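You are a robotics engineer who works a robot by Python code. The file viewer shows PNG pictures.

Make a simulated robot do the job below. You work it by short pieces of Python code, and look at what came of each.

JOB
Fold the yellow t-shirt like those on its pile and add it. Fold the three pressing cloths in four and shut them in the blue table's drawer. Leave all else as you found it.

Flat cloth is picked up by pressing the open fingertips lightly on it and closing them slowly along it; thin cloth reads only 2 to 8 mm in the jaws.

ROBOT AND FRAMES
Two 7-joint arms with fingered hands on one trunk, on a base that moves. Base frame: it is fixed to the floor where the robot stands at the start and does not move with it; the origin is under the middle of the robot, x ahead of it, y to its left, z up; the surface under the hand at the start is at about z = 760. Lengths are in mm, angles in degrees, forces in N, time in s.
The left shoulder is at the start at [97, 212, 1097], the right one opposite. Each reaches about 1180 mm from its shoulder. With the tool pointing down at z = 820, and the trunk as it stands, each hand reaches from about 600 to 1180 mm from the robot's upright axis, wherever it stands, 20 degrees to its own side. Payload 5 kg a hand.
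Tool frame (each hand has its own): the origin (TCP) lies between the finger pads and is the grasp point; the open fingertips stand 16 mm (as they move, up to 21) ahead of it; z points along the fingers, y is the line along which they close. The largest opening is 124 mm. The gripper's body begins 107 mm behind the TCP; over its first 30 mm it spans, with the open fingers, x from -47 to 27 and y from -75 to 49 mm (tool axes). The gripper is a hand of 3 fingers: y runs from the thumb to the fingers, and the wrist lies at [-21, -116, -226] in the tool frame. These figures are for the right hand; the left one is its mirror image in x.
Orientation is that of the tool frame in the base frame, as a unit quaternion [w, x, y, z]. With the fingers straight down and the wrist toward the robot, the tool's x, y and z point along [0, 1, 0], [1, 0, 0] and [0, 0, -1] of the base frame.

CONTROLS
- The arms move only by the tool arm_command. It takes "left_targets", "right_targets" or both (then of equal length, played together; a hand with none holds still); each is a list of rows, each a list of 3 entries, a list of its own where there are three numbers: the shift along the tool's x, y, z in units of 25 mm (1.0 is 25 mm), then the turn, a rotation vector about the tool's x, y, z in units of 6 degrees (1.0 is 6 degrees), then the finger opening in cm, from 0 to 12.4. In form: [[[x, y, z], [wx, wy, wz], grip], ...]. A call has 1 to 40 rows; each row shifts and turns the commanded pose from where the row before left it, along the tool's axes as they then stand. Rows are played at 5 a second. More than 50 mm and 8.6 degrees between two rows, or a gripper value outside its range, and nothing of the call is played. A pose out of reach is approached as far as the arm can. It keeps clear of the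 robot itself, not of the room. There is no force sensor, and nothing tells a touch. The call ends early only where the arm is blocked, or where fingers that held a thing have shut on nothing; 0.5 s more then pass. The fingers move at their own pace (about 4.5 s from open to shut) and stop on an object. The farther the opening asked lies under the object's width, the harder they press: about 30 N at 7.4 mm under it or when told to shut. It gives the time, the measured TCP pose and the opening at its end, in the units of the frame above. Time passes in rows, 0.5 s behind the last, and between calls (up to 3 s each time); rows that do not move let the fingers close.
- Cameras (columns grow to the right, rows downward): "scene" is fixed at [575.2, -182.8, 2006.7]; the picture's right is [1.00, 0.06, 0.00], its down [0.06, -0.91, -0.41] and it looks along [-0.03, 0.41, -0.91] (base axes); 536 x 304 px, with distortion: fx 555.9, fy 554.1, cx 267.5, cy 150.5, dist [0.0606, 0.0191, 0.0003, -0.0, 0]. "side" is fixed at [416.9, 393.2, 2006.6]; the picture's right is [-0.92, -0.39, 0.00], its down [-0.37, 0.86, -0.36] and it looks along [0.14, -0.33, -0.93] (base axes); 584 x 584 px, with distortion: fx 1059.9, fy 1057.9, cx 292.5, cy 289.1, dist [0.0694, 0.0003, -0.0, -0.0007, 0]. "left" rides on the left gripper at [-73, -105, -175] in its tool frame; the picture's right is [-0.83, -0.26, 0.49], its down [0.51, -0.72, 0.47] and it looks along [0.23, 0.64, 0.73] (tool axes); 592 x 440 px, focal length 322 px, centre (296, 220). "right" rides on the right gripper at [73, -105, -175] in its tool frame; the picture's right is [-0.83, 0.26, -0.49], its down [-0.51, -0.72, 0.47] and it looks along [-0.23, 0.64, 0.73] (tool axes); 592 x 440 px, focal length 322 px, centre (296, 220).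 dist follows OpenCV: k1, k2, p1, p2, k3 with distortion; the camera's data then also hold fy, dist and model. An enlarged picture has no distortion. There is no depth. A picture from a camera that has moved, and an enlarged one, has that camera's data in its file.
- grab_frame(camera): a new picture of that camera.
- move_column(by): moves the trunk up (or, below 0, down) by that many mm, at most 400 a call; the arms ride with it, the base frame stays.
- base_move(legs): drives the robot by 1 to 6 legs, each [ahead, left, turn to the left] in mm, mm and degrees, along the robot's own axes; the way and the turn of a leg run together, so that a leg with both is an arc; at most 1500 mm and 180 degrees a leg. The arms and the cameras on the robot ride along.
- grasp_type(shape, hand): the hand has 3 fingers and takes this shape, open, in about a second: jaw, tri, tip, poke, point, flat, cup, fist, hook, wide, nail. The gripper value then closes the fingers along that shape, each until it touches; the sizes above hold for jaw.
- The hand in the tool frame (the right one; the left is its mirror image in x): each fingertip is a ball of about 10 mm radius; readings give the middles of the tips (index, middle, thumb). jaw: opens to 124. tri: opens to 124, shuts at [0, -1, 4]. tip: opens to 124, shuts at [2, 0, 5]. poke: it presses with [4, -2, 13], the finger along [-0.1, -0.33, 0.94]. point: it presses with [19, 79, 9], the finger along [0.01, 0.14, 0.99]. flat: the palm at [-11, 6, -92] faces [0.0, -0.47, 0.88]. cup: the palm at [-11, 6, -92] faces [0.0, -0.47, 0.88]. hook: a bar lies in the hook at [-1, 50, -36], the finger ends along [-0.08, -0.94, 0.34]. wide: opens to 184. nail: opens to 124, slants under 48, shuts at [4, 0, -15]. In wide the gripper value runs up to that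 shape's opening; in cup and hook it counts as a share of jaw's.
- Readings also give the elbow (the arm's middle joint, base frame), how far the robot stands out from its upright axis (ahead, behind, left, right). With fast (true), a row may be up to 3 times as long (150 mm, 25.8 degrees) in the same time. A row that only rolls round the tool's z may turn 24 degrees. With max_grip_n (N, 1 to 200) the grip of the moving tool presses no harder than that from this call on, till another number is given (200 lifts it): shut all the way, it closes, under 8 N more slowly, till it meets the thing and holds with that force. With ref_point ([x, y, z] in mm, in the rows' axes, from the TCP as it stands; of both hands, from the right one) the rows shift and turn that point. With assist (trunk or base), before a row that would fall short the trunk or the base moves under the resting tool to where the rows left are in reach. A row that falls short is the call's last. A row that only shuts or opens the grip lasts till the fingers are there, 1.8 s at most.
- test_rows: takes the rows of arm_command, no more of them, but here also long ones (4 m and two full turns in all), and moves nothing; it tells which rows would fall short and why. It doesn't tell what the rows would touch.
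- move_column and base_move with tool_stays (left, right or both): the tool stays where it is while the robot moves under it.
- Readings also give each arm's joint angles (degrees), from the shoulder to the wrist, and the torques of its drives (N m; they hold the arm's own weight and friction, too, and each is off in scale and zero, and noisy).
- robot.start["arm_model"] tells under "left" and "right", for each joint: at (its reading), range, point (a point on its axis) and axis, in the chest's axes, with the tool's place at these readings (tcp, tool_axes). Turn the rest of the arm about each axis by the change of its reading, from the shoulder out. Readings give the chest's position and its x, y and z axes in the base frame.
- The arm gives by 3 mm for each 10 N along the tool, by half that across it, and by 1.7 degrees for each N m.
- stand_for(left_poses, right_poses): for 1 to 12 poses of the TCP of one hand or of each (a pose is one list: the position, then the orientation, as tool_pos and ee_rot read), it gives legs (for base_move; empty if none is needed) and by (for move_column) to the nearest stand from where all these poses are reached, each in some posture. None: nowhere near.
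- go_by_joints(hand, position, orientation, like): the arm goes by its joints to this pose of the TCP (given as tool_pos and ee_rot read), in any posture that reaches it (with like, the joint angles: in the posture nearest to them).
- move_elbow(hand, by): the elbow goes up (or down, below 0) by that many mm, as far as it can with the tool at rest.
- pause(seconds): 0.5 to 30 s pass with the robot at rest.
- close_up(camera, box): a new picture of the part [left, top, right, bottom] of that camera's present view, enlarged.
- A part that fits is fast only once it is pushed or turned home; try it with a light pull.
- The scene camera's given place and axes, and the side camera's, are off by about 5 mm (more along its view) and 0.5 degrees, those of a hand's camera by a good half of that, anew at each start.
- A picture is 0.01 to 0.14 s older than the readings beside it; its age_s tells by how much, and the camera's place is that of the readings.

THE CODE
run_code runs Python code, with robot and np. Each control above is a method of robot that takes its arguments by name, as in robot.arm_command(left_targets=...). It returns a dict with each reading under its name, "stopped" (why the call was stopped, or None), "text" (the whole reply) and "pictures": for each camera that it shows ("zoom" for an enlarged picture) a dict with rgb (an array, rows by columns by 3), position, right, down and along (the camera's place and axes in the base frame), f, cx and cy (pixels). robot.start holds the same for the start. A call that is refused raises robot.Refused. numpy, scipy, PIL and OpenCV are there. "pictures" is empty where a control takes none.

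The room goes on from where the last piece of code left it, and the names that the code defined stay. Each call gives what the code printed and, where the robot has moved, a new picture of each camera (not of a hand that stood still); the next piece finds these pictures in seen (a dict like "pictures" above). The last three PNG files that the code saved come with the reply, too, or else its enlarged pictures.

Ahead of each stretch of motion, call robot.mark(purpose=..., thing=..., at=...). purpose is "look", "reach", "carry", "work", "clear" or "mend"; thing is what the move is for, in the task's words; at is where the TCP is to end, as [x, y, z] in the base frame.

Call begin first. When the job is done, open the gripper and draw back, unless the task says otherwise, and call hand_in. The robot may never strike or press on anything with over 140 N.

Request:
begin()

```text
The code runs in /workdir/runs/start0.
clock: 0.0
left_tool_pos: [706.7, 476.9, 970.4]
left_ee_rot: [0.0, 0.709, 0.705, -0.001]
left_width: 123.6
left_shape: jaw
left_fingertips: [[-9.9, 71.2, 3.6], [16.7, 71.0, 5.5], [0.6, -72.6, 1.9]]
left_joint angles: [70.8, 54.3, 0.2, 111.1, 56.0, -100.6, 17.1]
left_joint torques: [29.81, 21.1, 15.22, 4.8, -0.38, 1.4, 0.31]
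left_elbow: [287.1, 599.9, 890.1]
right_tool_pos: [679.2, -143.0, 895.3]
right_ee_rot: [-0.004, 0.706, 0.708, -0.003]
right_width: 123.6
right_shape: jaw
right_fingertips: [[9.4, 71.2, 4.4], [-15.4, 72.8, 4.6], [-1.0, -71.9, 1.8]]
right_joint angles: [85.0, 38.4, -37.4, 127.6, 40.6, -108.2, 52.8]
right_joint torques: [35.76, 7.48, 12.95, 3.96, -0.76, 1.19, 0.1]
right_elbow: [409.8, -492.1, 866.0]
trunk travel left (down, up): [-287.0, 277.0]
robot x, y, heading: [2.3, -2.6, -0.1]
stands out: [800.0, 300.0, 690.0, 580.0]
chest position: [80.5, -0.1, 1109.1]
chest axes: [[0.813, 0.0, -0.5822], [0.0, 1.0, 0.0], [0.5822, 0.0, 0.813]]
at 0 s; pictures: scene, right, left, side
```

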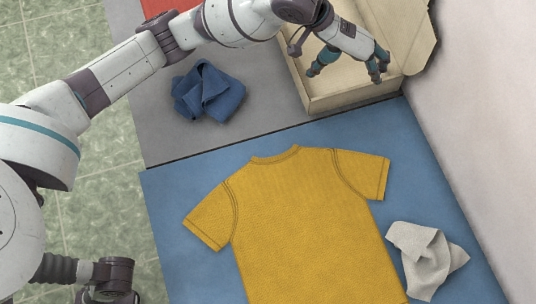

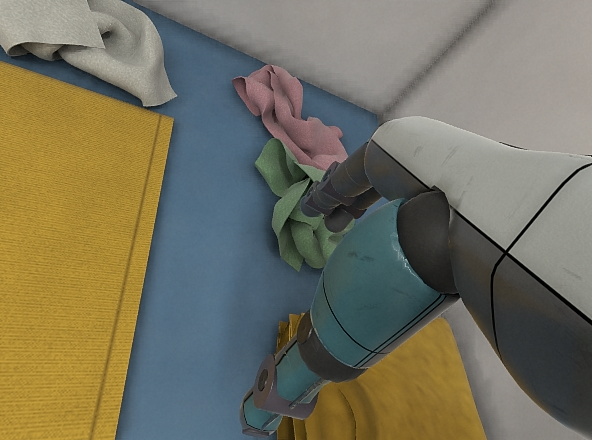

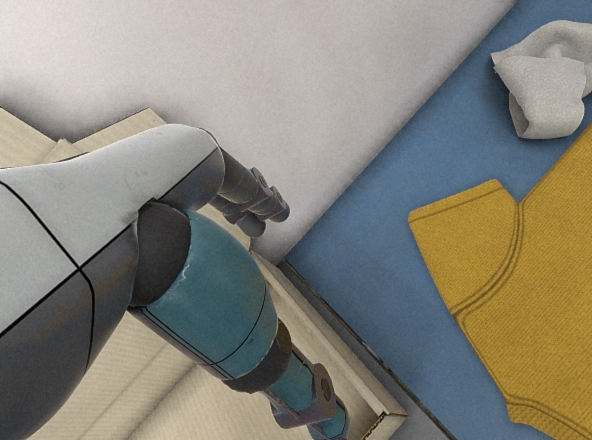

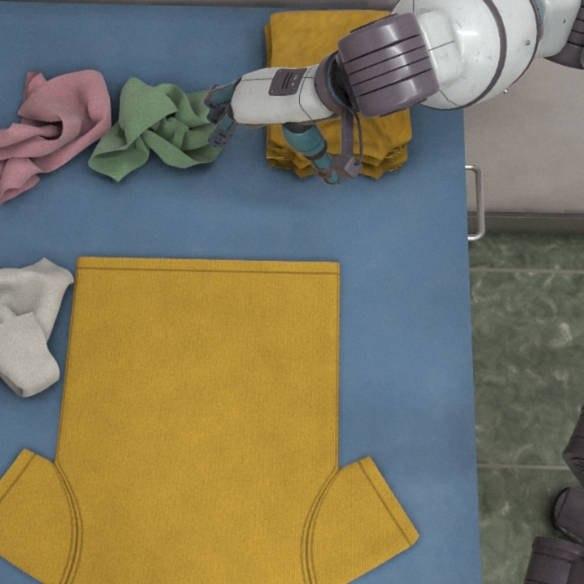

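```python
import numpy as np, cv2, json
from PIL import Image
print(robot.start.keys())
for k,v in robot.start['pictures'].items():
    print(k,{a:(b if a!='rgb' else b.shape) for a,b in v.items()})
print(robot.start['arm_model'])
for k,v in robot.start['pictures'].items():
    im=Image.fromarray(v['rgb']); im=im.resize((im.width*2,im.height*2),Image.LANCZOS); im.save(f's_{k}.png')
print([m for m in dir(robot) if not m.startswith('_')])
```

```text
dict_keys(['stopped', 'text', 'clock', 'left_tool_pos', 'left_ee_rot', 'left_width', 'left_shape', 'left_fingertips', 'left_joint angles', 'left_joint torques', 'left_elbow', 'right_tool_pos', 'right_ee_rot', 'right_width', 'right_shape', 'right_fingertips', 'right_joint angles', 'right_joint torques', 'right_elbow', 'trunk travel left (down, up)', 'robot x, y, heading', 'stands out', 'chest position', 'chest axes', 'pictures', 'arm_model'])
scene {'position': array([ 575.2, -182.8, 2006.7]), 'right': array([0.998 , 0.0634, 0.    ]), 'down': array([ 0.0578, -0.9102, -0.4101]), 'along': array([-0.026 ,  0.4092, -0.9121]), 'f': 555.9, 'cx': 267.5, 'cy': 150.5, 'fy': 554.1, 'dist': array([ 0.0606,  0.0191,  0.0003, -0.    ,  0.    ]), 'model': 'radial', 'age_s': 0.035, 'rgb': (304, 536, 3)}
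right {'position': array([ 576.2,  -69.7, 1071.6]), 'right': array([ 0.2681, -0.831 ,  0.4875]), 'down': array([-0.7246, -0.5074, -0.4664]), 'along': array([ 0.6349, -0.2282, -0.7381]), 'f': 321.8, 'cx': 296.0, 'cy': 220.0, 'age_s': 0.034, 'rgb': (440, 592, 3)}
left {'position': array([ 601.2,  404.8, 1146.4]), 'right': array([-0.2674, -0.8285, -0.4922]), 'down': array([-0.7189,  0.5116, -0.4705]), 'along': array([ 0.6415,  0.228 , -0.7324]), 'f': 321.8, 'cx': 296.0, 'cy': 220.0, 'age_s': 0.023, 'rgb': (440, 592, 3)}
side {'position': array([ 416.9,  393.2, 2006.6]), 'right': array([-0.9188, -0.3947,  0.    ]), 'down': array([-0.3684,  0.8577, -0.3587]), 'along': array([ 0.1416, -0.3295, -0.9335]), 'f': 1059.9, 'cx': 292.5, 'cy': 289.1, 'fy': 1057.9, 'dist': array([ 0.0694,  0.0003, -0.    , -0.0007,  0.    ]), 'model': 'radial', 'age_s': 0.033, 'rgb': (584, 584, 3)}
{'left': {'at': [70.84, 54.33, 0.16, 111.09, 55.97, -100.55, 17.06], 'range': [[-66.0, 170.0], [-23.0, 147.0], [-147.0, 147.0], [2.0, 144.0], [-164.0, 164.0], [-115.0, 115.0], [-172.0, 172.0]], 'point': [[20.0, 127.9, 0.0], [20.0, 211.7, 0.0], [99.0, 328.3, -27.5], [295.2, 600.4, -57.6], [332.9, 586.6, 82.5], [364.7, 499.3, 368.1], [417.1, 499.0, 351.6]], 'axis': [[0.0, -1.0, 0.0], [0.3283, 0.0, 0.9446], [-0.5508, -0.8124, 0.1914], [0.7683, -0.5831, -0.264], [-0.106, 0.2908, -0.9509], [-0.0931, -0.955, -0.2817], [-0.9538, 0.0044, 0.3003]], 'slides': [False, False, False, False, False, False, False], 'tcp': [589.8, 477.0, 251.8], 'tool_axes': [[0.0052, 1.0, 0.0019], [0.8138, -0.0053, 0.5811], [0.5811, -0.0015, -0.8138]]}, 'right': {'at': [85.01, 38.39, -37.44, 127.59, 40.62, -108.25, 52.79], 'range': [[-66.0, 170.0], [-23.0, 147.0], [-147.0, 147.0], [2.0, 144.0], [-164.0, 164.0], [-115.0, 115.0], [-172.0, 172.0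]], 'point': [[20.0, -128.0, 0.0], [20.0, -211.7, 0.0], [132.1, -300.9, -9.8], [409.5, -491.7, -5.4], [424.0, -392.1, 100.0], [386.9, -164.9, 292.9], [439.3, -164.8, 276.0]], 'axis': [[0.0, -1.0, 0.0], [-0.087, 0.0, -0.9962], [0.7808, -0.621, -0.0682], [-0.4383, -0.6224, 0.6485], [-0.1236, 0.7564, 0.6424], [0.2469, -0.6035, 0.7581], [0.9515, 0.0028, -0.3077]], 'slides': [False, False, False, False, False, False, False], 'tcp': [611.2, -143.0, 174.9], 'tool_axes': [[-0.0031, 1.0, -0.0006], [0.8184, 0.0029, 0.5747], [0.5747, 0.0013, -0.8184]]}}
['Refused', 'start']
at 0 s; pictures: s_right.png, s_left.png, s_side.png
```

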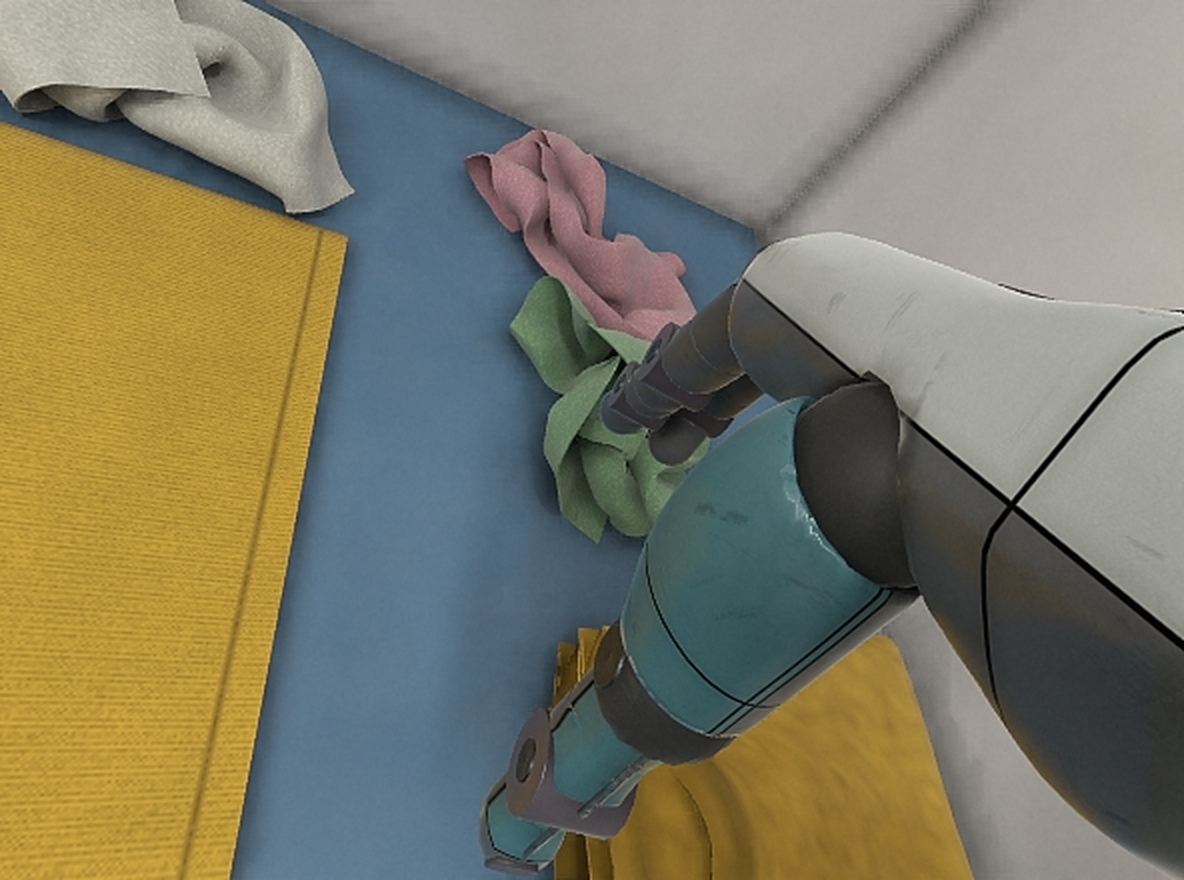

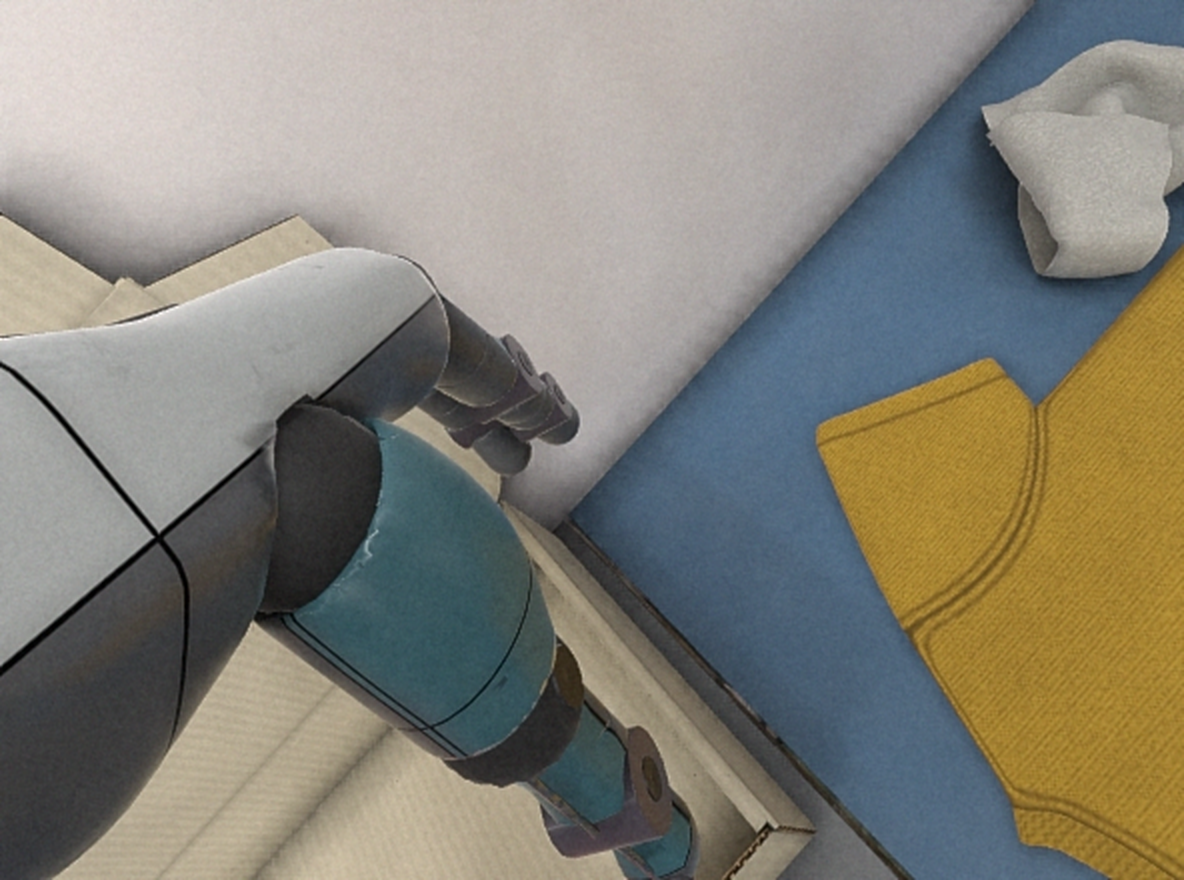

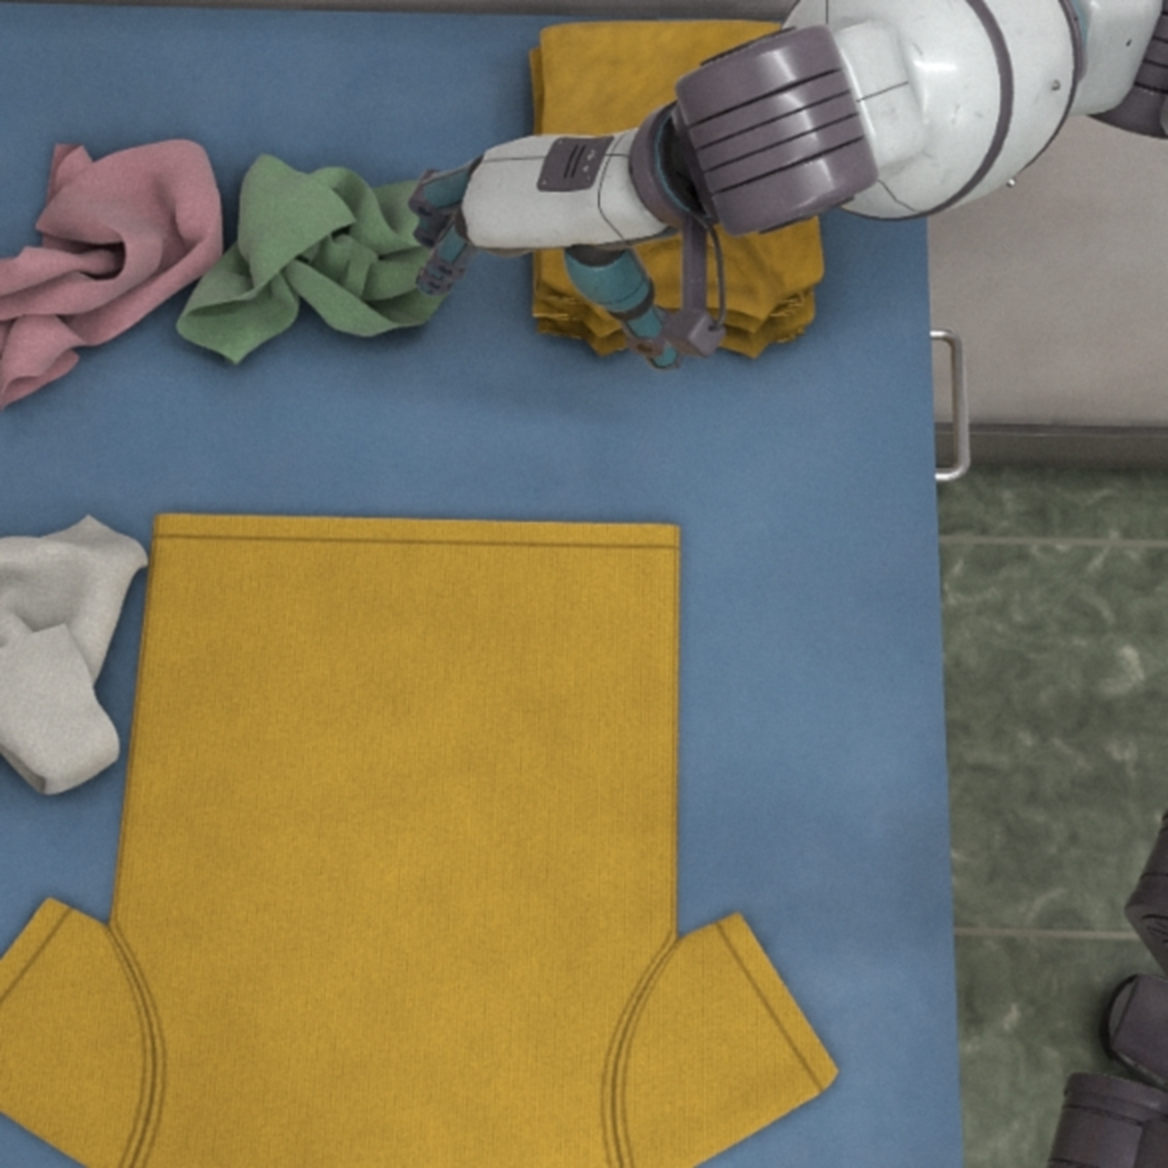

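```python
from scipy.spatial.transform import Rotation as Rot
def cam_rays(c, px):
    px=np.atleast_2d(np.array(px,float))
    fx=c['f']; fy=c.get('fy',fx)
    if 'dist' in c and c['dist'] is not None:
        K=np.array([[fx,0,c['cx']],[0,fy,c['cy']],[0,0,1]])
        n=cv2.undistortPoints(px.reshape(-1,1,2),K,np.array(c['dist'],float)).reshape(-1,2)
    else:
        n=np.c_[(px[:,0]-c['cx'])/fx,(px[:,1]-c['cy'])/fy]
    return n[:,:1]*c['right']+n[:,1:]*c['down']+c['along']
def px2w(c,px,z=760):
    d=cam_rays(c,px); t=(z-c['position'][2])/d[:,2]
    return c['position']+d*t[:,None]
def w2px(c,P):
    P=np.atleast_2d(np.array(P,float))-c['position']
    x=P@c['right'];y=P@c['down'];z=P@c['along']
    z=np.where(z<1,np.nan,z)
    x=x/z;y=y/z
    if 'dist' in c and c['dist'] is not None:
        k1,k2,p1,p2,k3=c['dist']; r2=x*x+y*y; f=1+k1*r2+k2*r2**2+k3*r2**3
        x,y=x*f+2*p1*x*y+p2*(r2+2*x*x), y*f+p1*(r2+2*y*y)+2*p2*x*y
    return np.c_[c['f']*x+c['cx'],c.get('fy',c['f'])*y+c['cy']]
def tri(*obs):
    A=np.zeros((3,3));b=np.zeros(3);L=[]
    for c,p in obs:
        d=cam_rays(c,p)[0];d/=np.linalg.norm(d);M=np.eye(3)-np.outer(d,d);A+=M;b+=M@c['position'];L.append((M,c['position']))
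    X=np.linalg.solve(A,b)
    return X,[round(float(np.linalg.norm(M@(X-o))),1) for M,o in L]
S=robot.start['pictures']
sc,sd=S['scene'],S['side']
print('table corners scene',px2w(sc,[[139,172],[403,96],[170,303],[515,303]]))
print('side table edge',px2w(sd,[[463,110],[480,583],[0,5],[300,8]]))
print('hem',px2w(sd,[[78.5,257],[339.5,262.5]]))
print('hem from right',px2w(S['right'],[[173.5,118.5]]), tri((sd,[78.5,257]),(S['right'],[173.5,118.5])))
print('sleeve', tri((sd,[25,449]),(S['left'],[496,179]),(sc,[384,200])))
print('sleeve', tri((sd,[418.5,537]),(sc,[182.5,222])))
print('sleeve', tri((sd,[369.5,456.5]),(sc,[217,251.5])))
r=robot.close_up(camera='scene',box=[150,30,290,140]); Image.fromarray(r['pictures']['zoom']['rgb']).save('a.png')
print(r['pictures']['zoom']['rgb'].shape)
r=robot.close_up(camera='side',box=[240,0,440,200]); Image.fromarray(r['pictures']['zoom']['rgb']).save('b.png')
r=robot.close_up(camera='right',box=[250,280,500,440]); Image.fromarray(r['pictures']['zoom']['rgb']).save('c.png')
```

```text
table corners scene [[ 2.34379982e+02  3.00067133e+02  7.60000000e+02]
 [ 8.76300971e+02  5.51788627e+02  7.60000000e+02]
 [ 3.51143468e+02 -9.99149163e-01  7.60000000e+02]
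 [ 1.09473193e+03  4.97509004e+01  7.60000000e+02]]
side table edge [[ 497.48537967 -374.30495268  760.        ]
 [ 270.23885327  197.26734646  760.        ]
 [1146.19665621 -275.6249802   760.        ]
 [ 762.50066516 -437.8733582   760.        ]]
hem [[ 873.093614     20.27618294  760.        ]
 [ 565.39201067 -103.78412172  760.        ]]
hem from right [[881.70981568  29.88223062 760.        ]] (array([867.39768999,  24.96588395, 774.91798527]), [0.3, 0.3])
sleeve (array([820.26240225, 265.65431785, 762.25073259]), [4.2, 3.4, 1.2])
sleeve (array([354.09960156, 179.24427455, 768.12542286]), [1.9, 1.9])
sleeve (array([440.07352064, 115.34051087, 768.38509695]), [2.3, 2.3])
(306, 536, 3)
at 0 s; pictures: a.png, b.png, c.png
```

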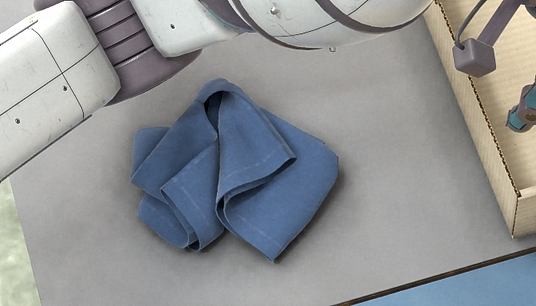

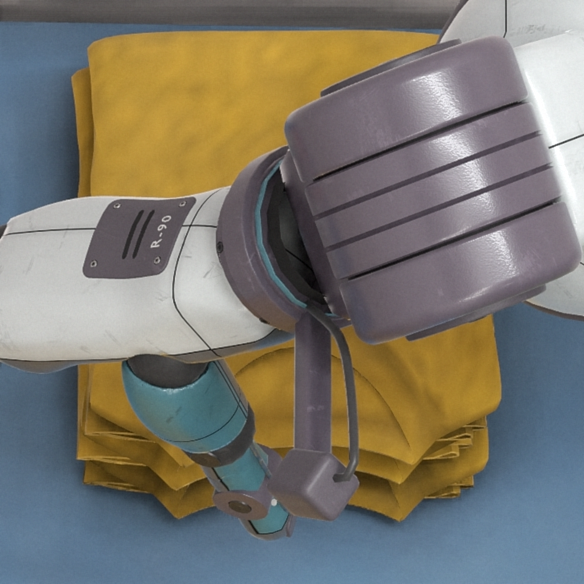

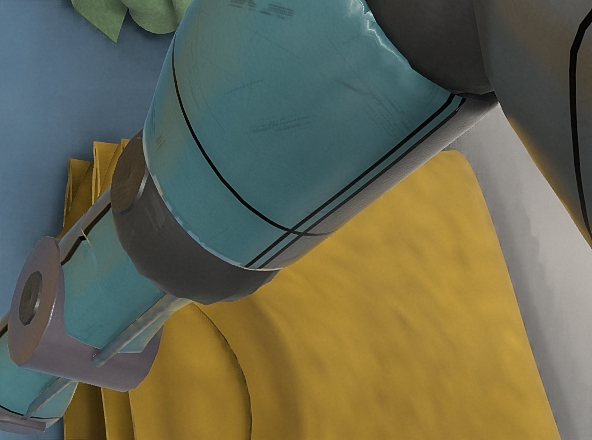

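```python
TH=np.radians(21.7)
U=np.array([np.cos(TH),np.sin(TH),0]);V=np.array([-np.sin(TH),np.cos(TH),0]);Z=np.array([0,0,1.])
RT=np.c_[U,V,Z]
def T2B(p): return np.array(p,float)@RT.T
def B2T(p): return np.array(p,float)@RT
def ortho(c,u=(250,1100),v=(-750,350),z=760,s=1.0,grid=50):
    # picture: up = +u, left = +v
    us=np.arange(u[1],u[0],-1/s);vs=np.arange(v[1],v[0],-1/s)
    VV,UU=np.meshgrid(vs,us)
    P=T2B(np.c_[UU.ravel(),VV.ravel(),np.full(UU.size,z)])
    px=np.nan_to_num(w2px(c,P),nan=-1e4).reshape(UU.shape+(2,)).astype(np.float32)
    im=cv2.remap(c['rgb'],px[...,0],px[...,1],cv2.INTER_CUBIC)
    if grid: im=addgrid(im,u,v,s,grid)
    return im
def addgrid(im,u,v,s,grid):
    im=im.copy(); ov=im.copy()
    for g in np.arange(np.ceil(u[0]/grid)*grid,u[1],grid):
        y=int(round((u[1]-g)*s)); cv2.line(ov,(0,y),(im.shape[1],y),(255,255,255),1)
    for g in np.arange(np.ceil(v[0]/grid)*grid,v[1],grid):
        x=int(round((v[1]-g)*s)); cv2.line(ov,(x,0),(x,im.shape[0]),(255,255,255),1)
    im=cv2.addWeighted(im,0.78,ov,0.22,0)
    for g in np.arange(np.ceil(u[0]/grid)*grid,u[1],grid):
        y=int(round((u[1]-g)*s)); cv2.putText(im,str(int(g)),(2,y+4),0,0.4,(255,255,255),1,cv2.LINE_AA)
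    for g in np.arange(np.ceil(v[0]/grid)*grid,v[1],grid):
        x=int(round((v[1]-g)*s)); cv2.putText(im,str(int(g)),(x-16,12),0,0.4,(255,255,255),1,cv2.LINE_AA)
    return im
def save(im,n): Image.fromarray(im).save(n)
save(ortho(sd),'a.png'); save(ortho(sc),'b.png')
a=ortho(S['right'],grid=0);b=ortho(S['left'],grid=0)
m=a.copy(); m[:,:450]=b[:,:450]
save(addgrid(m,(250,1100),(-750,350),1,50),'c.png')
for k in ['left','right']: print(B2T(robot.start[k+'_tool_pos']))
```

```text
[832.95021685 181.80329    970.4       ]
[ 578.1930563  -383.99795527  895.3       ]
at 0 s; pictures: a.png, b.png, c.png
```

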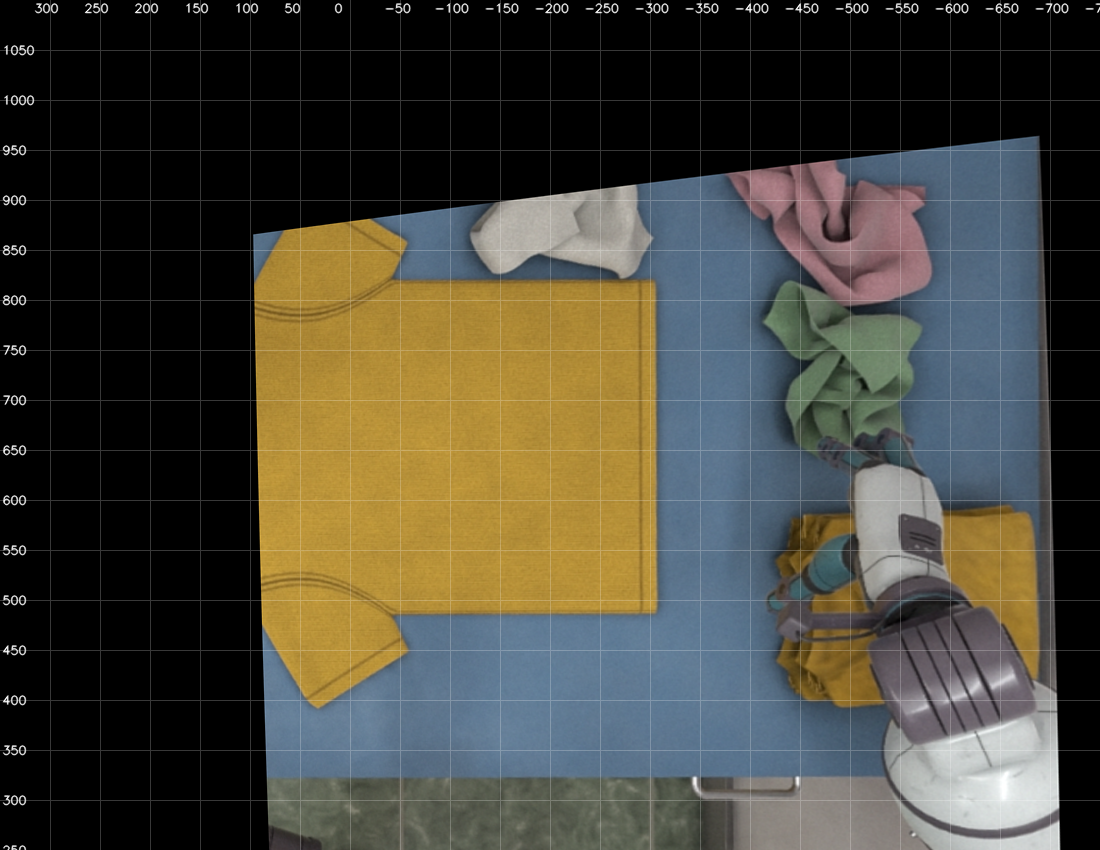

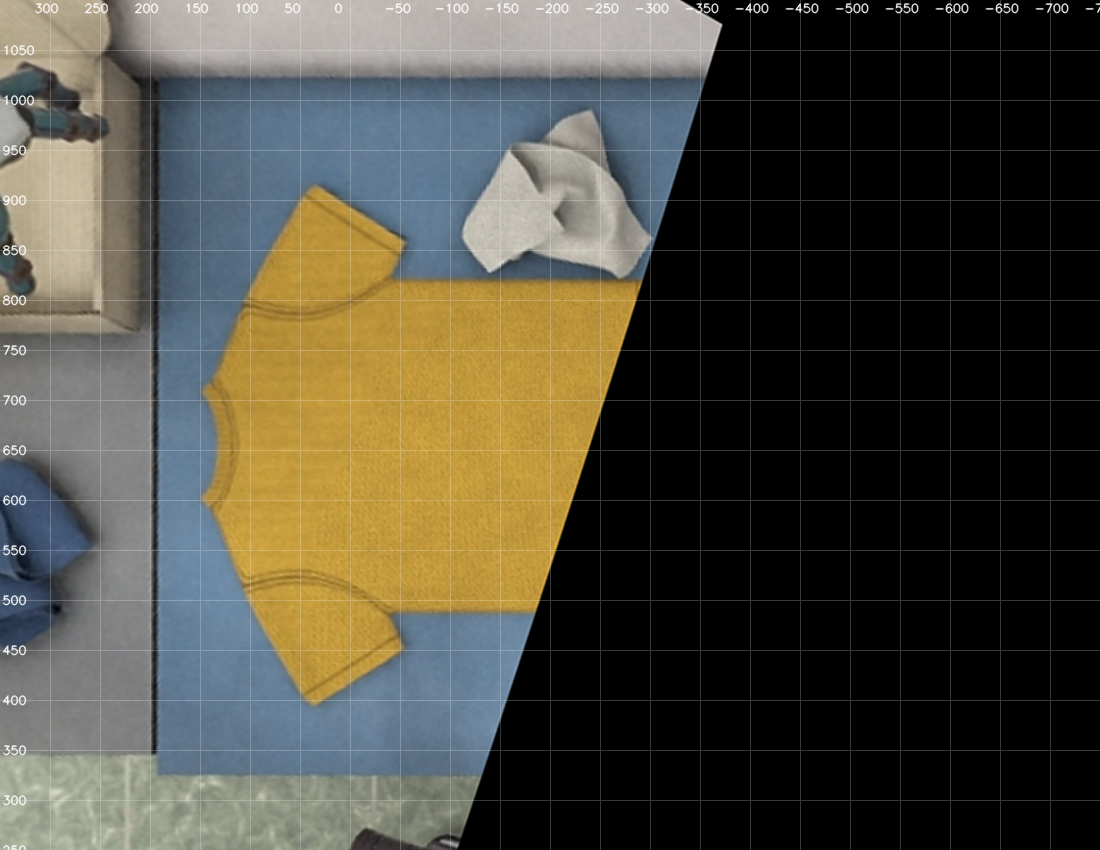

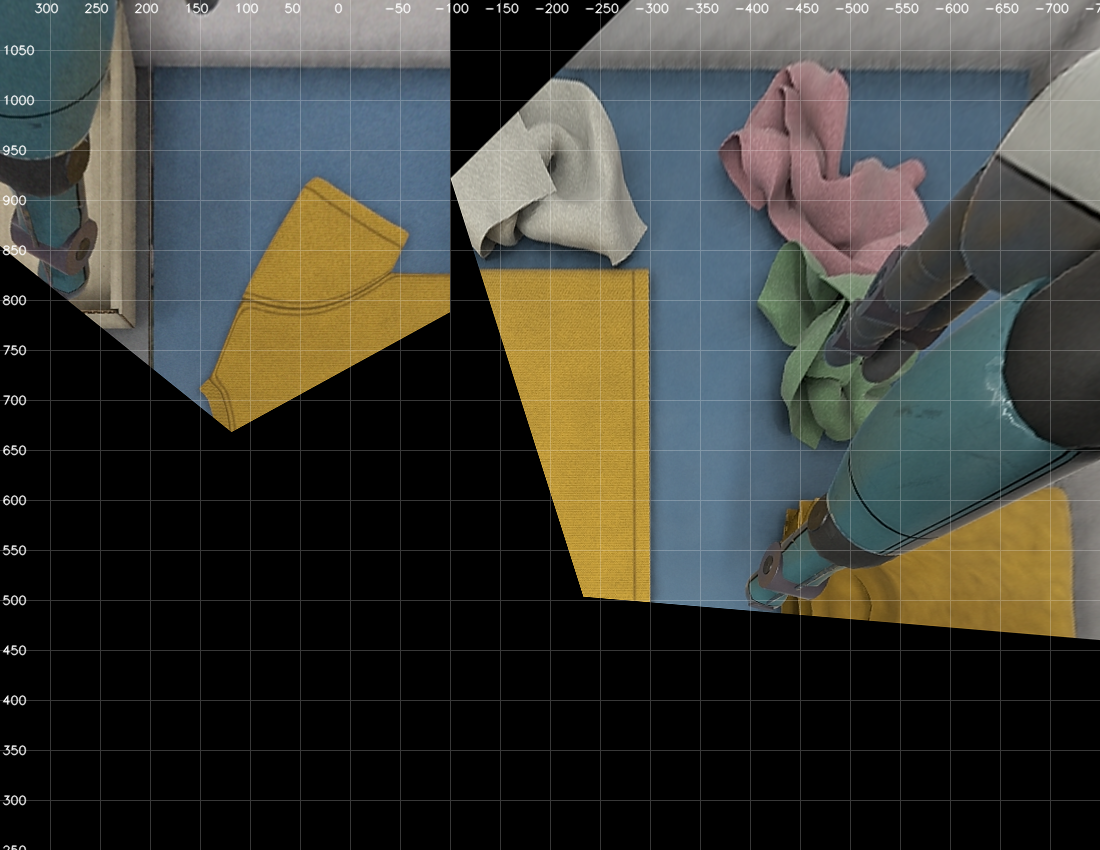

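```python
from scipy.optimize import least_squares
np.set_printoptions(precision=1,suppress=True,linewidth=160)
AM=robot.start['arm_model']
def q2R(q): return Rot.from_quat([q[1],q[2],q[3],q[0]]).as_matrix()
def R2q(R):
    x,y,z,w=Rot.from_matrix(R).as_quat(); return [float(w),float(x),float(y),float(z)]
def rodr(a,t):
    K=np.array([[0,-a[2],a[1]],[a[2],0,-a[0]],[-a[1],a[0],0]]); return np.eye(3)+np.sin(t)*K+(1-np.cos(t))*K@K
AMx={h:dict(at=np.array(m['at']),rng=np.array(m['range']),pt=np.array(m['point']),ax=np.array(m['axis'])/np.linalg.norm(m['axis'],axis=1)[:,None],tcp=np.array(m['tcp']),R=Rot.from_matrix(np.array(m['tool_axes']).T).as_matrix()) for h,m in AM.items()}
def fk(h,q,chest):
    m=AMx[h]; R=chest[1].copy(); t=chest[0].copy(); pts=[]
    for i in range(7):
        pts.append(R@m['pt'][i]+t)
        Ri=rodr(m['ax'][i],np.radians(q[i]-m['at'][i]))
        t=t+R@(m['pt'][i]-Ri@m['pt'][i]); R=R@Ri
    return R@m['tcp']+t,R@m['R'],np.array(pts)
def chest_of(r): return (np.array(r['chest position'],float),np.array(r['chest axes'],float).T)
ST=robot.start
for h in ['left','right']:
    p,R,pts=fk(h,ST[h+'_joint angles'],chest_of(ST)); print(p,ST[h+'_tool_pos'],'\n',B2T(pts),ST[h+'_elbow'])
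def Rt(yaw=0,pitch=0,roll=0):
    """tool orientation in base frame; yaw rel. to table (0: tool y=+u), pitch>0: fingers lean forward (toward tool y), roll about the horizontal forward axis"""
    R0=np.array([[0,1,0],[1,0,0],[0,0,-1.]])
    return RT@Rot.from_euler('z',yaw,degrees=True).as_matrix()@Rot.from_euler('x',roll,degrees=True).as_matrix()@Rot.from_euler('y',-pitch,degrees=True).as_matrix()@R0
print(Rt(0,20))
r=robot.test_rows(right_targets=[[[4,0,0],[0,0,0],12],[[0,0,4],[0,0,-5],12]])
print(r)
def pose(p,R): return [float(x) for x in T2B(p)]+R2q(R)
r=robot.stand_for(left_poses=[pose([420,0,775],Rt()),pose([890,0,775],Rt())],right_poses=[pose([495,-290,775],Rt()),pose([815,-290,775],Rt())])
print(r)
```

```text
[706.3 476.7 970.1] [706.7, 476.9, 970.4] 
 [[ 137.2   83.  1097.5]
 [ 168.1  160.8 1097.5]
 [ 256.   251.3 1029. ]
 [ 488.5  451.5  890.1]
 [ 587.7  397.3  982.1]
 [ 734.   245.2 1195.8]
 [ 764.4  232.7 1151.8]] [287.1, 599.9, 890.1]
[ 679.4 -143.2  895.8] [679.2, -143.0, 895.3] 
 [[  42.5 -154.8 1097.5]
 [  11.6 -232.6 1097.5]
 [  58.  -347.  1024.2]
 [ 199.3 -608.7  866.3]
 [ 304.  -543.3  943.6]
 [ 464.4 -362.6 1122.1]
 [ 494.9 -374.6 1077.9]] [409.8, -492.1, 866.0]
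[[-0.4  0.9  0.3]
 [ 0.9  0.3  0.1]
 [ 0.   0.3 -0.9]]
{'stopped': None, 'text': 'every row is in reach\nright fingertips at the last pose, as now bent (base frame): [[735.0, 1.0, 791.0], [748.0, -20.0, 790.0], [616.0, -79.0, 794.0]]', 'every row is in reach': '', 'right fingertips at the last pose, as now bent (base frame)': [[735.0, 1.0, 791.0], [748.0, -20.0, 790.0], [616.0, -79.0, 794.0]], 'pictures': {}}
{'stopped': None, 'text': 'legs: [[0.0, 150.0, 0.0]]\nby: 100.0', 'legs': [[0.0, 150.0, 0.0]], 'by': 100.0, 'pictures': {}}
at 0 s; pictures: scene, side
```

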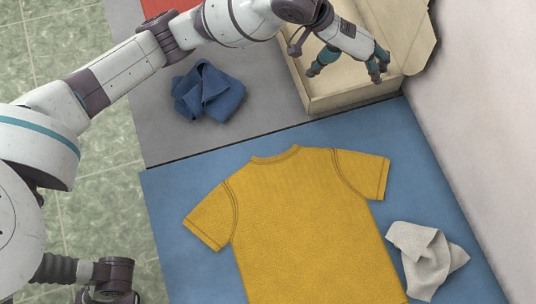

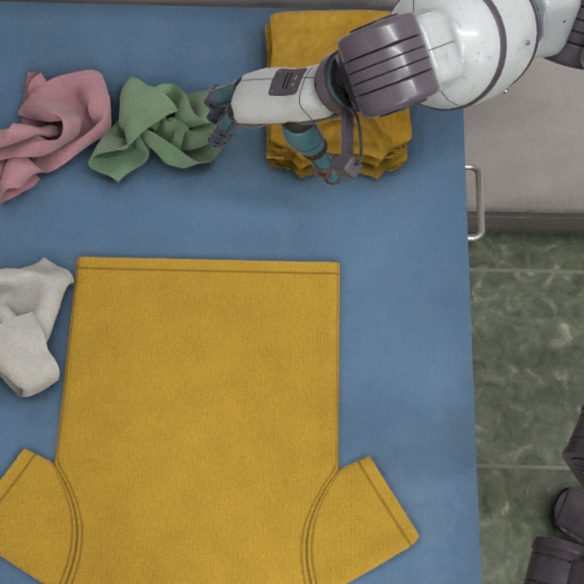

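```python
def jac(h,q,chest):
    m=AMx[h]; R=chest[1].copy(); t=chest[0].copy(); pts=[];axs=[]
    for i in range(7):
        pts.append(R@m['pt'][i]+t); axs.append(R@m['ax'][i])
        Ri=rodr(m['ax'][i],np.radians(q[i]-m['at'][i]))
        t=t+R@(m['pt'][i]-Ri@m['pt'][i]); R=R@Ri
    p=R@m['tcp']+t; pts=np.array(pts);axs=np.array(axs)
    J=np.r_[np.cross(axs,p-pts).T,axs.T*300]
    return p,R@m['R'],J,pts
def ik(h,p,R,chest,q0,it=60,qref=None,marg=2):
    q=np.array(q0,float);rng=AMx[h]['rng']
    for k in range(it):
        pp,RR,J,pts=jac(h,q,chest)
        e=np.r_[p-pp,Rot.from_matrix(R@RR.T).as_rotvec()*300]
        if np.linalg.norm(e)<0.3 and (qref is None or k>8): break
        W=np.ones(7)
        for _ in range(2):
            Jw=J*W; Ji=Jw.T@np.linalg.inv(Jw@Jw.T+100*np.eye(6))
            dq=W*(Ji@e)
            if qref is not None and k<it-15:
                dq+=W*((np.eye(7)-Ji@Jw)@(np.radians(qref-q)*0.2))
            dq=np.degrees(dq); s=np.abs(dq).max()
            if s>15: dq*=15/s
            bad=((q+dq<rng[:,0]+marg)|(q+dq>rng[:,1]-marg))&(W>0.5)
            if not bad.any(): break
            W[bad]=0.05
        q=np.clip(q+dq,rng[:,0]+marg,rng[:,1]-marg)
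    return q,np.linalg.norm(e),pts
def mkchest(u,v,hd,dz,tilt=35.6,fwd=78):
    Rz=RT@Rot.from_euler('z',hd,degrees=True).as_matrix()
    return (T2B([u,v,0])+Rz@np.array([fwd,0,1109+dz]),Rz@Rot.from_euler('y',tilt,degrees=True).as_matrix())
Q0={h:np.array(ST[h+'_joint angles']) for h in ['left','right']}
for st in [(-150,-50,0,150),(-150,-50,-10,200),(-200,0,-10,200),(-100,0,-21.7,200),(-150,0,-21.7,250)]:
    ch=mkchest(*st); print('stand',st)
    for h,p in [('left',[420,0,775]),('left',[890,0,775]),('right',[495,-290,775]),('right',[815,-290,775]),('right',[880,-480,790]),('right',[490,-640,830])]:
        q,e,pts=ik(h,T2B(p),Rt(),ch,Q0[h]); print('  ',h,p,round(e,1),q,B2T(pts[3]))
```

```text
stand (-150, -50, 0, 150)
   left [420, 0, 775] 0.0 [ 48.   25.9 -41.6 129.5   1.2 -94.4  47.8] [ 65.1 349.1 822.6]
   left [890, 0, 775] 0.1 [ 92.    4.2 -38.5  45.1  17.7 -59.4  26.8] [ 358.6  174.8 1006. ]
   right [495, -290, 775] 0.0 [ 54.8  52.7 -39.3 123.1  24.2 -73.4  52. ] [  71.9 -628.6  965.8]
   right [815, -290, 775] 0.1 [ 84.   28.4 -43.8  69.8  32.4 -62.2  27.4] [ 285.1 -467.6  979.8]
   right [880, -480, 790] 0.3 [ 93.5  29.1 -38.1  41.9  46.6 -52.6  -0.1] [ 322.6 -474.7 1043.3]
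   right [490, -640, 830] 0.0 [ 23.   90.6 -12.  105.   65.1 -31.7  29.3] [ -21.9 -740.1 1237.7]
stand (-150, -50, -10, 200)
   left [420, 0, 775] 0.1 [ 34.9  29.7 -30.  129.8  -2.3 -87.5  49.3] [ 43.3 355.7 872.6]
   left [890, 0, 775] 0.1 [ 83.9  14.9 -30.8  52.6  15.6 -59.2  27.8] [ 361.3  181.6 1009.4]
   right [495, -290, 775] 0.0 [ 61.4  40.6 -49.3 114.4  20.2 -71.   45.8] [  39.8 -593.8  964.9]
   right [815, -290, 775] 0.1 [ 88.4  14.1 -50.9  55.6  31.5 -54.7  23.5] [ 273.4 -430.3 1030.9]
   right [880, -480, 790] 11.1 [101.4  12.  -51.5  20.4  56.4 -41.6  -8.5] [ 352.5 -380.8 1157.4]
   right [490, -640, 830] 0.0 [ 54.7  63.8 -28.5  98.9  56.5 -50.8  13.3] [ -64.7 -708.2 1093.6]
stand (-200, 0, -10, 200)
   left [420, 0, 775] 0.0 [ 44.4  26.1 -35.5 122.3  -1.7 -89.1  50.9] [ 57.1 364.4 868.2]
   left [890, 0, 775] 0.1 [ 95.8   5.7 -33.   27.   16.  -48.4  25.6] [ 357.5  145.5 1085.6]
   right [495, -290, 775] 0.2 [ 64.3  40.8 -46.6 106.7  25.7 -66.5  39.5] [   5.9 -548.8  976.8]
   right [815, -290, 775] 0.0 [ 95.1   9.  -48.7  35.6  38.3 -47.   10.7] [ 263.9 -345.6 1075.5]
   right [880, -480, 790] 88.5 [101.4  12.8 -58.5  19.2  62.3 -40.3  -9.5] [ 300.5 -329.5 1150.2]
   right [490, -640, 830] 0.0 [ 62.7  58.8 -29.8  86.6  61.  -52.4   2.4] [ -68.  -644.2 1077.1]
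stand (-100, 0, -21.7, 200)
   left [420, 0, 775] 0.0 [ 24.3  31.6 -26.2 136.9  -9.5 -91.4  58.2] [107.1 400.3 883.1]
   left [890, 0, 775] 0.0 [ 70.2  26.2 -22.   73.4  13.2 -68.5  35.5] [394.6 245.6 958.1]
   right [495, -290, 775] 0.1 [ 64.2  36.3 -54.  114.1  22.3 -69.6  38.5] [   9.7 -551.3  954.1]
   right [815, -290, 775] 0.1 [ 89.3   7.1 -55.9  55.6  33.5 -54.   19.6] [ 267.4 -406.4 1030.2]
   right [880, -480, 790] 28.0 [106.2  -2.8 -57.2   4.   69.5 -38.2 -23.9] [ 326.9 -395.4 1127.2]
   right [490, -640, 830] 0.0 [ 65.6  54.2 -35.2  94.5  58.3 -55.4   2.3] [ -68.5 -645.  1055.1]
stand (-150, 0, -21.7, 250)
   left [420, 0, 775] 0.0 [ 25.5  28.9 -22.9 127.5  -8.2 -83.4  55.1] [ 57.3 380.7 922.5]
   left [890, 0, 775] 0.0 [ 75.8  22.2 -22.4  56.1  12.4 -58.   31.7] [ 370.4  201.6 1026.6]
   right [495, -290, 775] 0.0 [ 66.1  31.5 -56.  102.9  21.5 -63.5  36.4] [  -8.  -526.5  993. ]
   right [815, -290, 775] 0.0 [ 94.9  -4.7 -54.9  26.3  39.7 -40.4   7.3] [ 273.6 -322.3 1123.2]
   right [880, -480, 790] 114.2 [101.2  -3.9 -66.4   5.4  74.7 -33.6 -20.7] [ 265.9 -382.9 1142.6]
   right [490, -640, 830] 0.0 [ 69.8  47.5 -39.6  84.1  56.7 -52.2  -1.2] [ -66.5 -624.  1081.6]
at 0 s; pictures: none, as the robot has not moved
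```

```python
from scipy.interpolate import PchipInterpolator, CubicSpline
from scipy.spatial.transform import Slerp
LAST=dict(robot.start); CMD={}; TIPLOG=[]
HS=['left','right']
def upd(r):
    for k,v in r.items():
        if k!='pictures': LAST[k]=v
    for h in HS:
        if h+'_fingertips' in r: TIPLOG.append((h,r[h+'_width'],np.array(r[h+'_fingertips'])))
def sync(hs=HS):
    for h in hs:
        g=CMD[h][2] if h in CMD else 12.4
        CMD[h]=[np.array(LAST[h+'_tool_pos'],float),q2R(LAST[h+'_ee_rot']),g]
sync()
def ypr(R):
    R0=np.array([[0,1,0],[1,0,0],[0,0,-1.]]); M=RT.T@R@R0.T
    a=Rot.from_matrix(M).as_euler('ZXY',degrees=True); return np.array([a[0],-a[2],a[1]])
def state():
    if LAST.get('stopped'): print('STOPPED:',LAST['stopped'])
    for h in HS:
        p=np.array(LAST[h+'_tool_pos']);R=q2R(LAST[h+'_ee_rot'])
        tips=B2T(p+np.array(LAST[h+'_fingertips'])@R.T)
        print(h,'T',B2T(p),'ypr',ypr(R),'err',B2T(p-CMD[h][0]),'w',LAST[h+'_width'],'elb',B2T(LAST[h+'_elbow']),'tipz',tips[:,2]-10)
        print('    q',np.array(LAST[h+'_joint angles']),'tq',np.array(LAST[h+'_joint torques']))
def basepose():
    x,y,a=LAST['robot x, y, heading']; p=B2T([x,y,0]); return np.array([p[0],p[1],a-np.degrees(TH)])
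def leg_to(u,v,hd):
    b=basepose(); d=np.array([u-b[0],v-b[1]]); t=np.radians(hd-b[2]); a=np.radians(b[2])+t/2
    k=1 if abs(t)<1e-6 else (t/2)/np.sin(t/2)
    return [float(k*(d[0]*np.cos(a)+d[1]*np.sin(a))),float(k*(-d[0]*np.sin(a)+d[1]*np.cos(a))),float(hd-b[2])]
def mark(purpose,thing,atT): robot.mark(purpose=purpose,thing=thing,at=[float(x) for x in T2B(atT)])
mark('reach','yellow t-shirt',[425,15,790])
r=robot.move_column(by=150); upd(r); print(r['text'])
r=robot.base_move(legs=[leg_to(-130,-20,-10)]); upd(r); sync(); state(); print(basepose(),LAST['chest position'],LAST['chest axes'],LAST['stands out'])
```

```text
clock: 2.4
left_tool_pos: [707.1, 476.6, 1119.3]
left_ee_rot: [-0.001, 0.709, 0.705, -0.001]
left_width: 123.6
left_shape: jaw
left_fingertips: [[-9.9, 71.2, 3.6], [16.7, 71.0, 5.5], [0.6, -72.6, 1.9]]
left_joint angles: [67.4, 57.7, -8.0, 107.4, 58.3, -96.1, 18.8]
left_joint torques: [31.57, 19.68, 16.32, 4.56, -0.28, 1.28, 0.3]
left_elbow: [266.9, 613.0, 1067.1]
right_tool_pos: [679.6, -143.0, 1044.4]
right_ee_rot: [-0.005, 0.705, 0.709, -0.001]
right_width: 123.6
right_shape: jaw
right_fingertips: [[9.4, 71.2, 4.4], [-15.4, 72.8, 4.6], [-1.0, -71.9, 1.8]]
right_joint angles: [72.5, 30.8, -29.7, 123.9, 34.3, -111.9, 43.7]
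right_joint torques: [37.68, 6.0, 10.59, 4.8, -0.65, 1.33, 0.08]
right_elbow: [393.1, -441.0, 969.9]
trunk travel left (down, up): [-437.0, 127.0]
robot x, y, heading: [2.4, -2.6, -0.1]
stands out: [800.0, 260.0, 710.0, 530.0]
chest position: [54.0, 0.1, 1251.0]
chest axes: [[0.8911, 0.0, -0.4538], [0.0, 1.0, 0.0], [0.4538, 0.0, 0.8911]]
left T [ 647.1  331.5 1119.9] ypr [-10.3  -0.2   0. ] err [0. 0. 0.] w 123.6 elb [ 237.   541.8 1067.2] tipz [1106.1 1104.8 1108.2]
    q [ 67.3  57.7  -7.9 107.4  58.3 -96.1  18.8] tq [31.7 20.9 15.8  4.7 -0.4  1.3  0.2]
right T [ 513.9 -274.3 1045. ] ypr [-9.6 -0.5  0.3] err [0. 0. 0.] w 123.6 elb [ 180.3 -518.3  969.9] tipz [1030.  1029.6 1033.9]
    q [  72.6   30.8  -29.7  123.9   34.3 -111.9   43.7] tq [37.7  6.6 11.3  4.6 -0.6  1.3  0.1]
[-131.5  -14.4   -9.9] [-63.0, -53.0, 1250.9] [[0.8723, 0.1821, -0.4538], [-0.2043, 0.9789, 0.0001], [0.4442, 0.0926, 0.8911]] [800.0, 260.0, 710.0, 530.0]
at 4 s; pictures: scene, right, left, side
```

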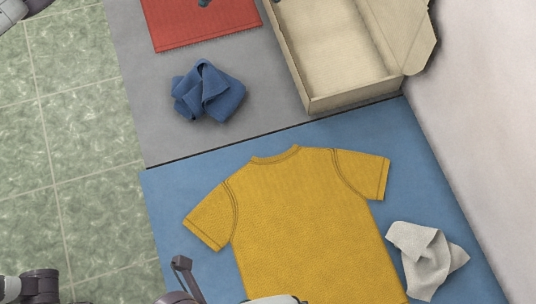

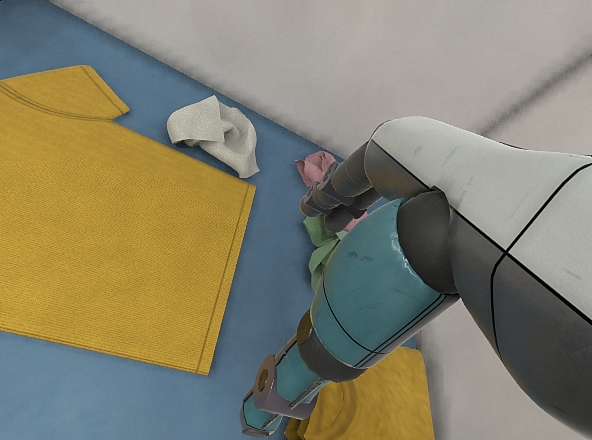

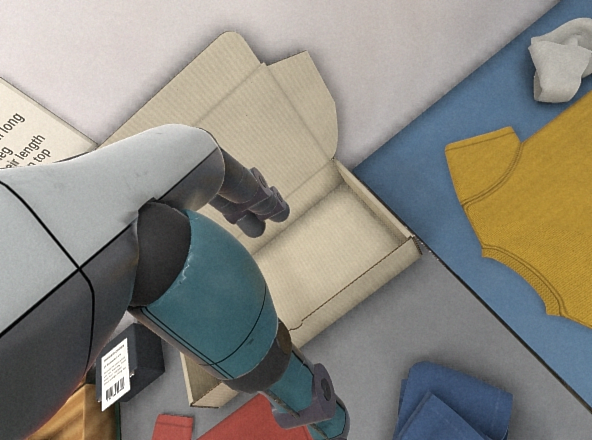

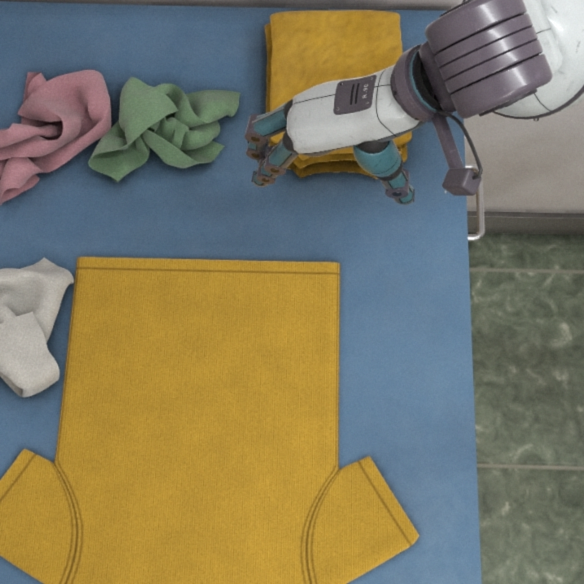

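```python
S1=dict(seen)
def zoom(cam,box): return robot.close_up(camera=cam,box=[int(b) for b in box])['pictures']['zoom']
z1=zoom('side',[240,0,440,200]); z2=zoom('right',[260,310,460,440])
save(z1['rgb'],'a.png'); save(z2['rgb'],'b.png')
print({k:v for k,v in z1.items() if k!='rgb'})
o=np.hstack([ortho(S1['right'],u=(350,1050),v=(-350,200),z=763),ortho(S1['left'],u=(350,1050),v=(-350,200),z=763)])
save(o,'c.png')
print(B2T(tri((S['right'],[173.5,118.5]),(S1['right'],[255.5,185.5]),(sd,[78.5,257]))[0]))
X,e=tri((S['left'],[496,179]),(S1['left'],[513,127]),(S1['right'],[130,110.5]));print(B2T(X),e)
X,e=tri((S['left'],[408,216]),(S1['left'],[444,146]),(S1['right'],[89,65]));print(B2T(X),e)
```

```text
{'position': array([ 416.9,  393.2, 2006.6]), 'right': array([-0.9, -0.4,  0. ]), 'down': array([-0.4,  0.9, -0.4]), 'along': array([ 0.1, -0.3, -0.9]), 'f': 3099.7, 'cx': 153.2, 'cy': 843.5, 'age_s': 0.023}
[ 815.1 -295.8  776.1]
[859.3 -52.6 769.5] [1.7, 1.7, 0.4]
[919.1  40.2 765.8] [1.6, 1.7, 0.3]
at 4 s; pictures: a.png, b.png, c.png
```

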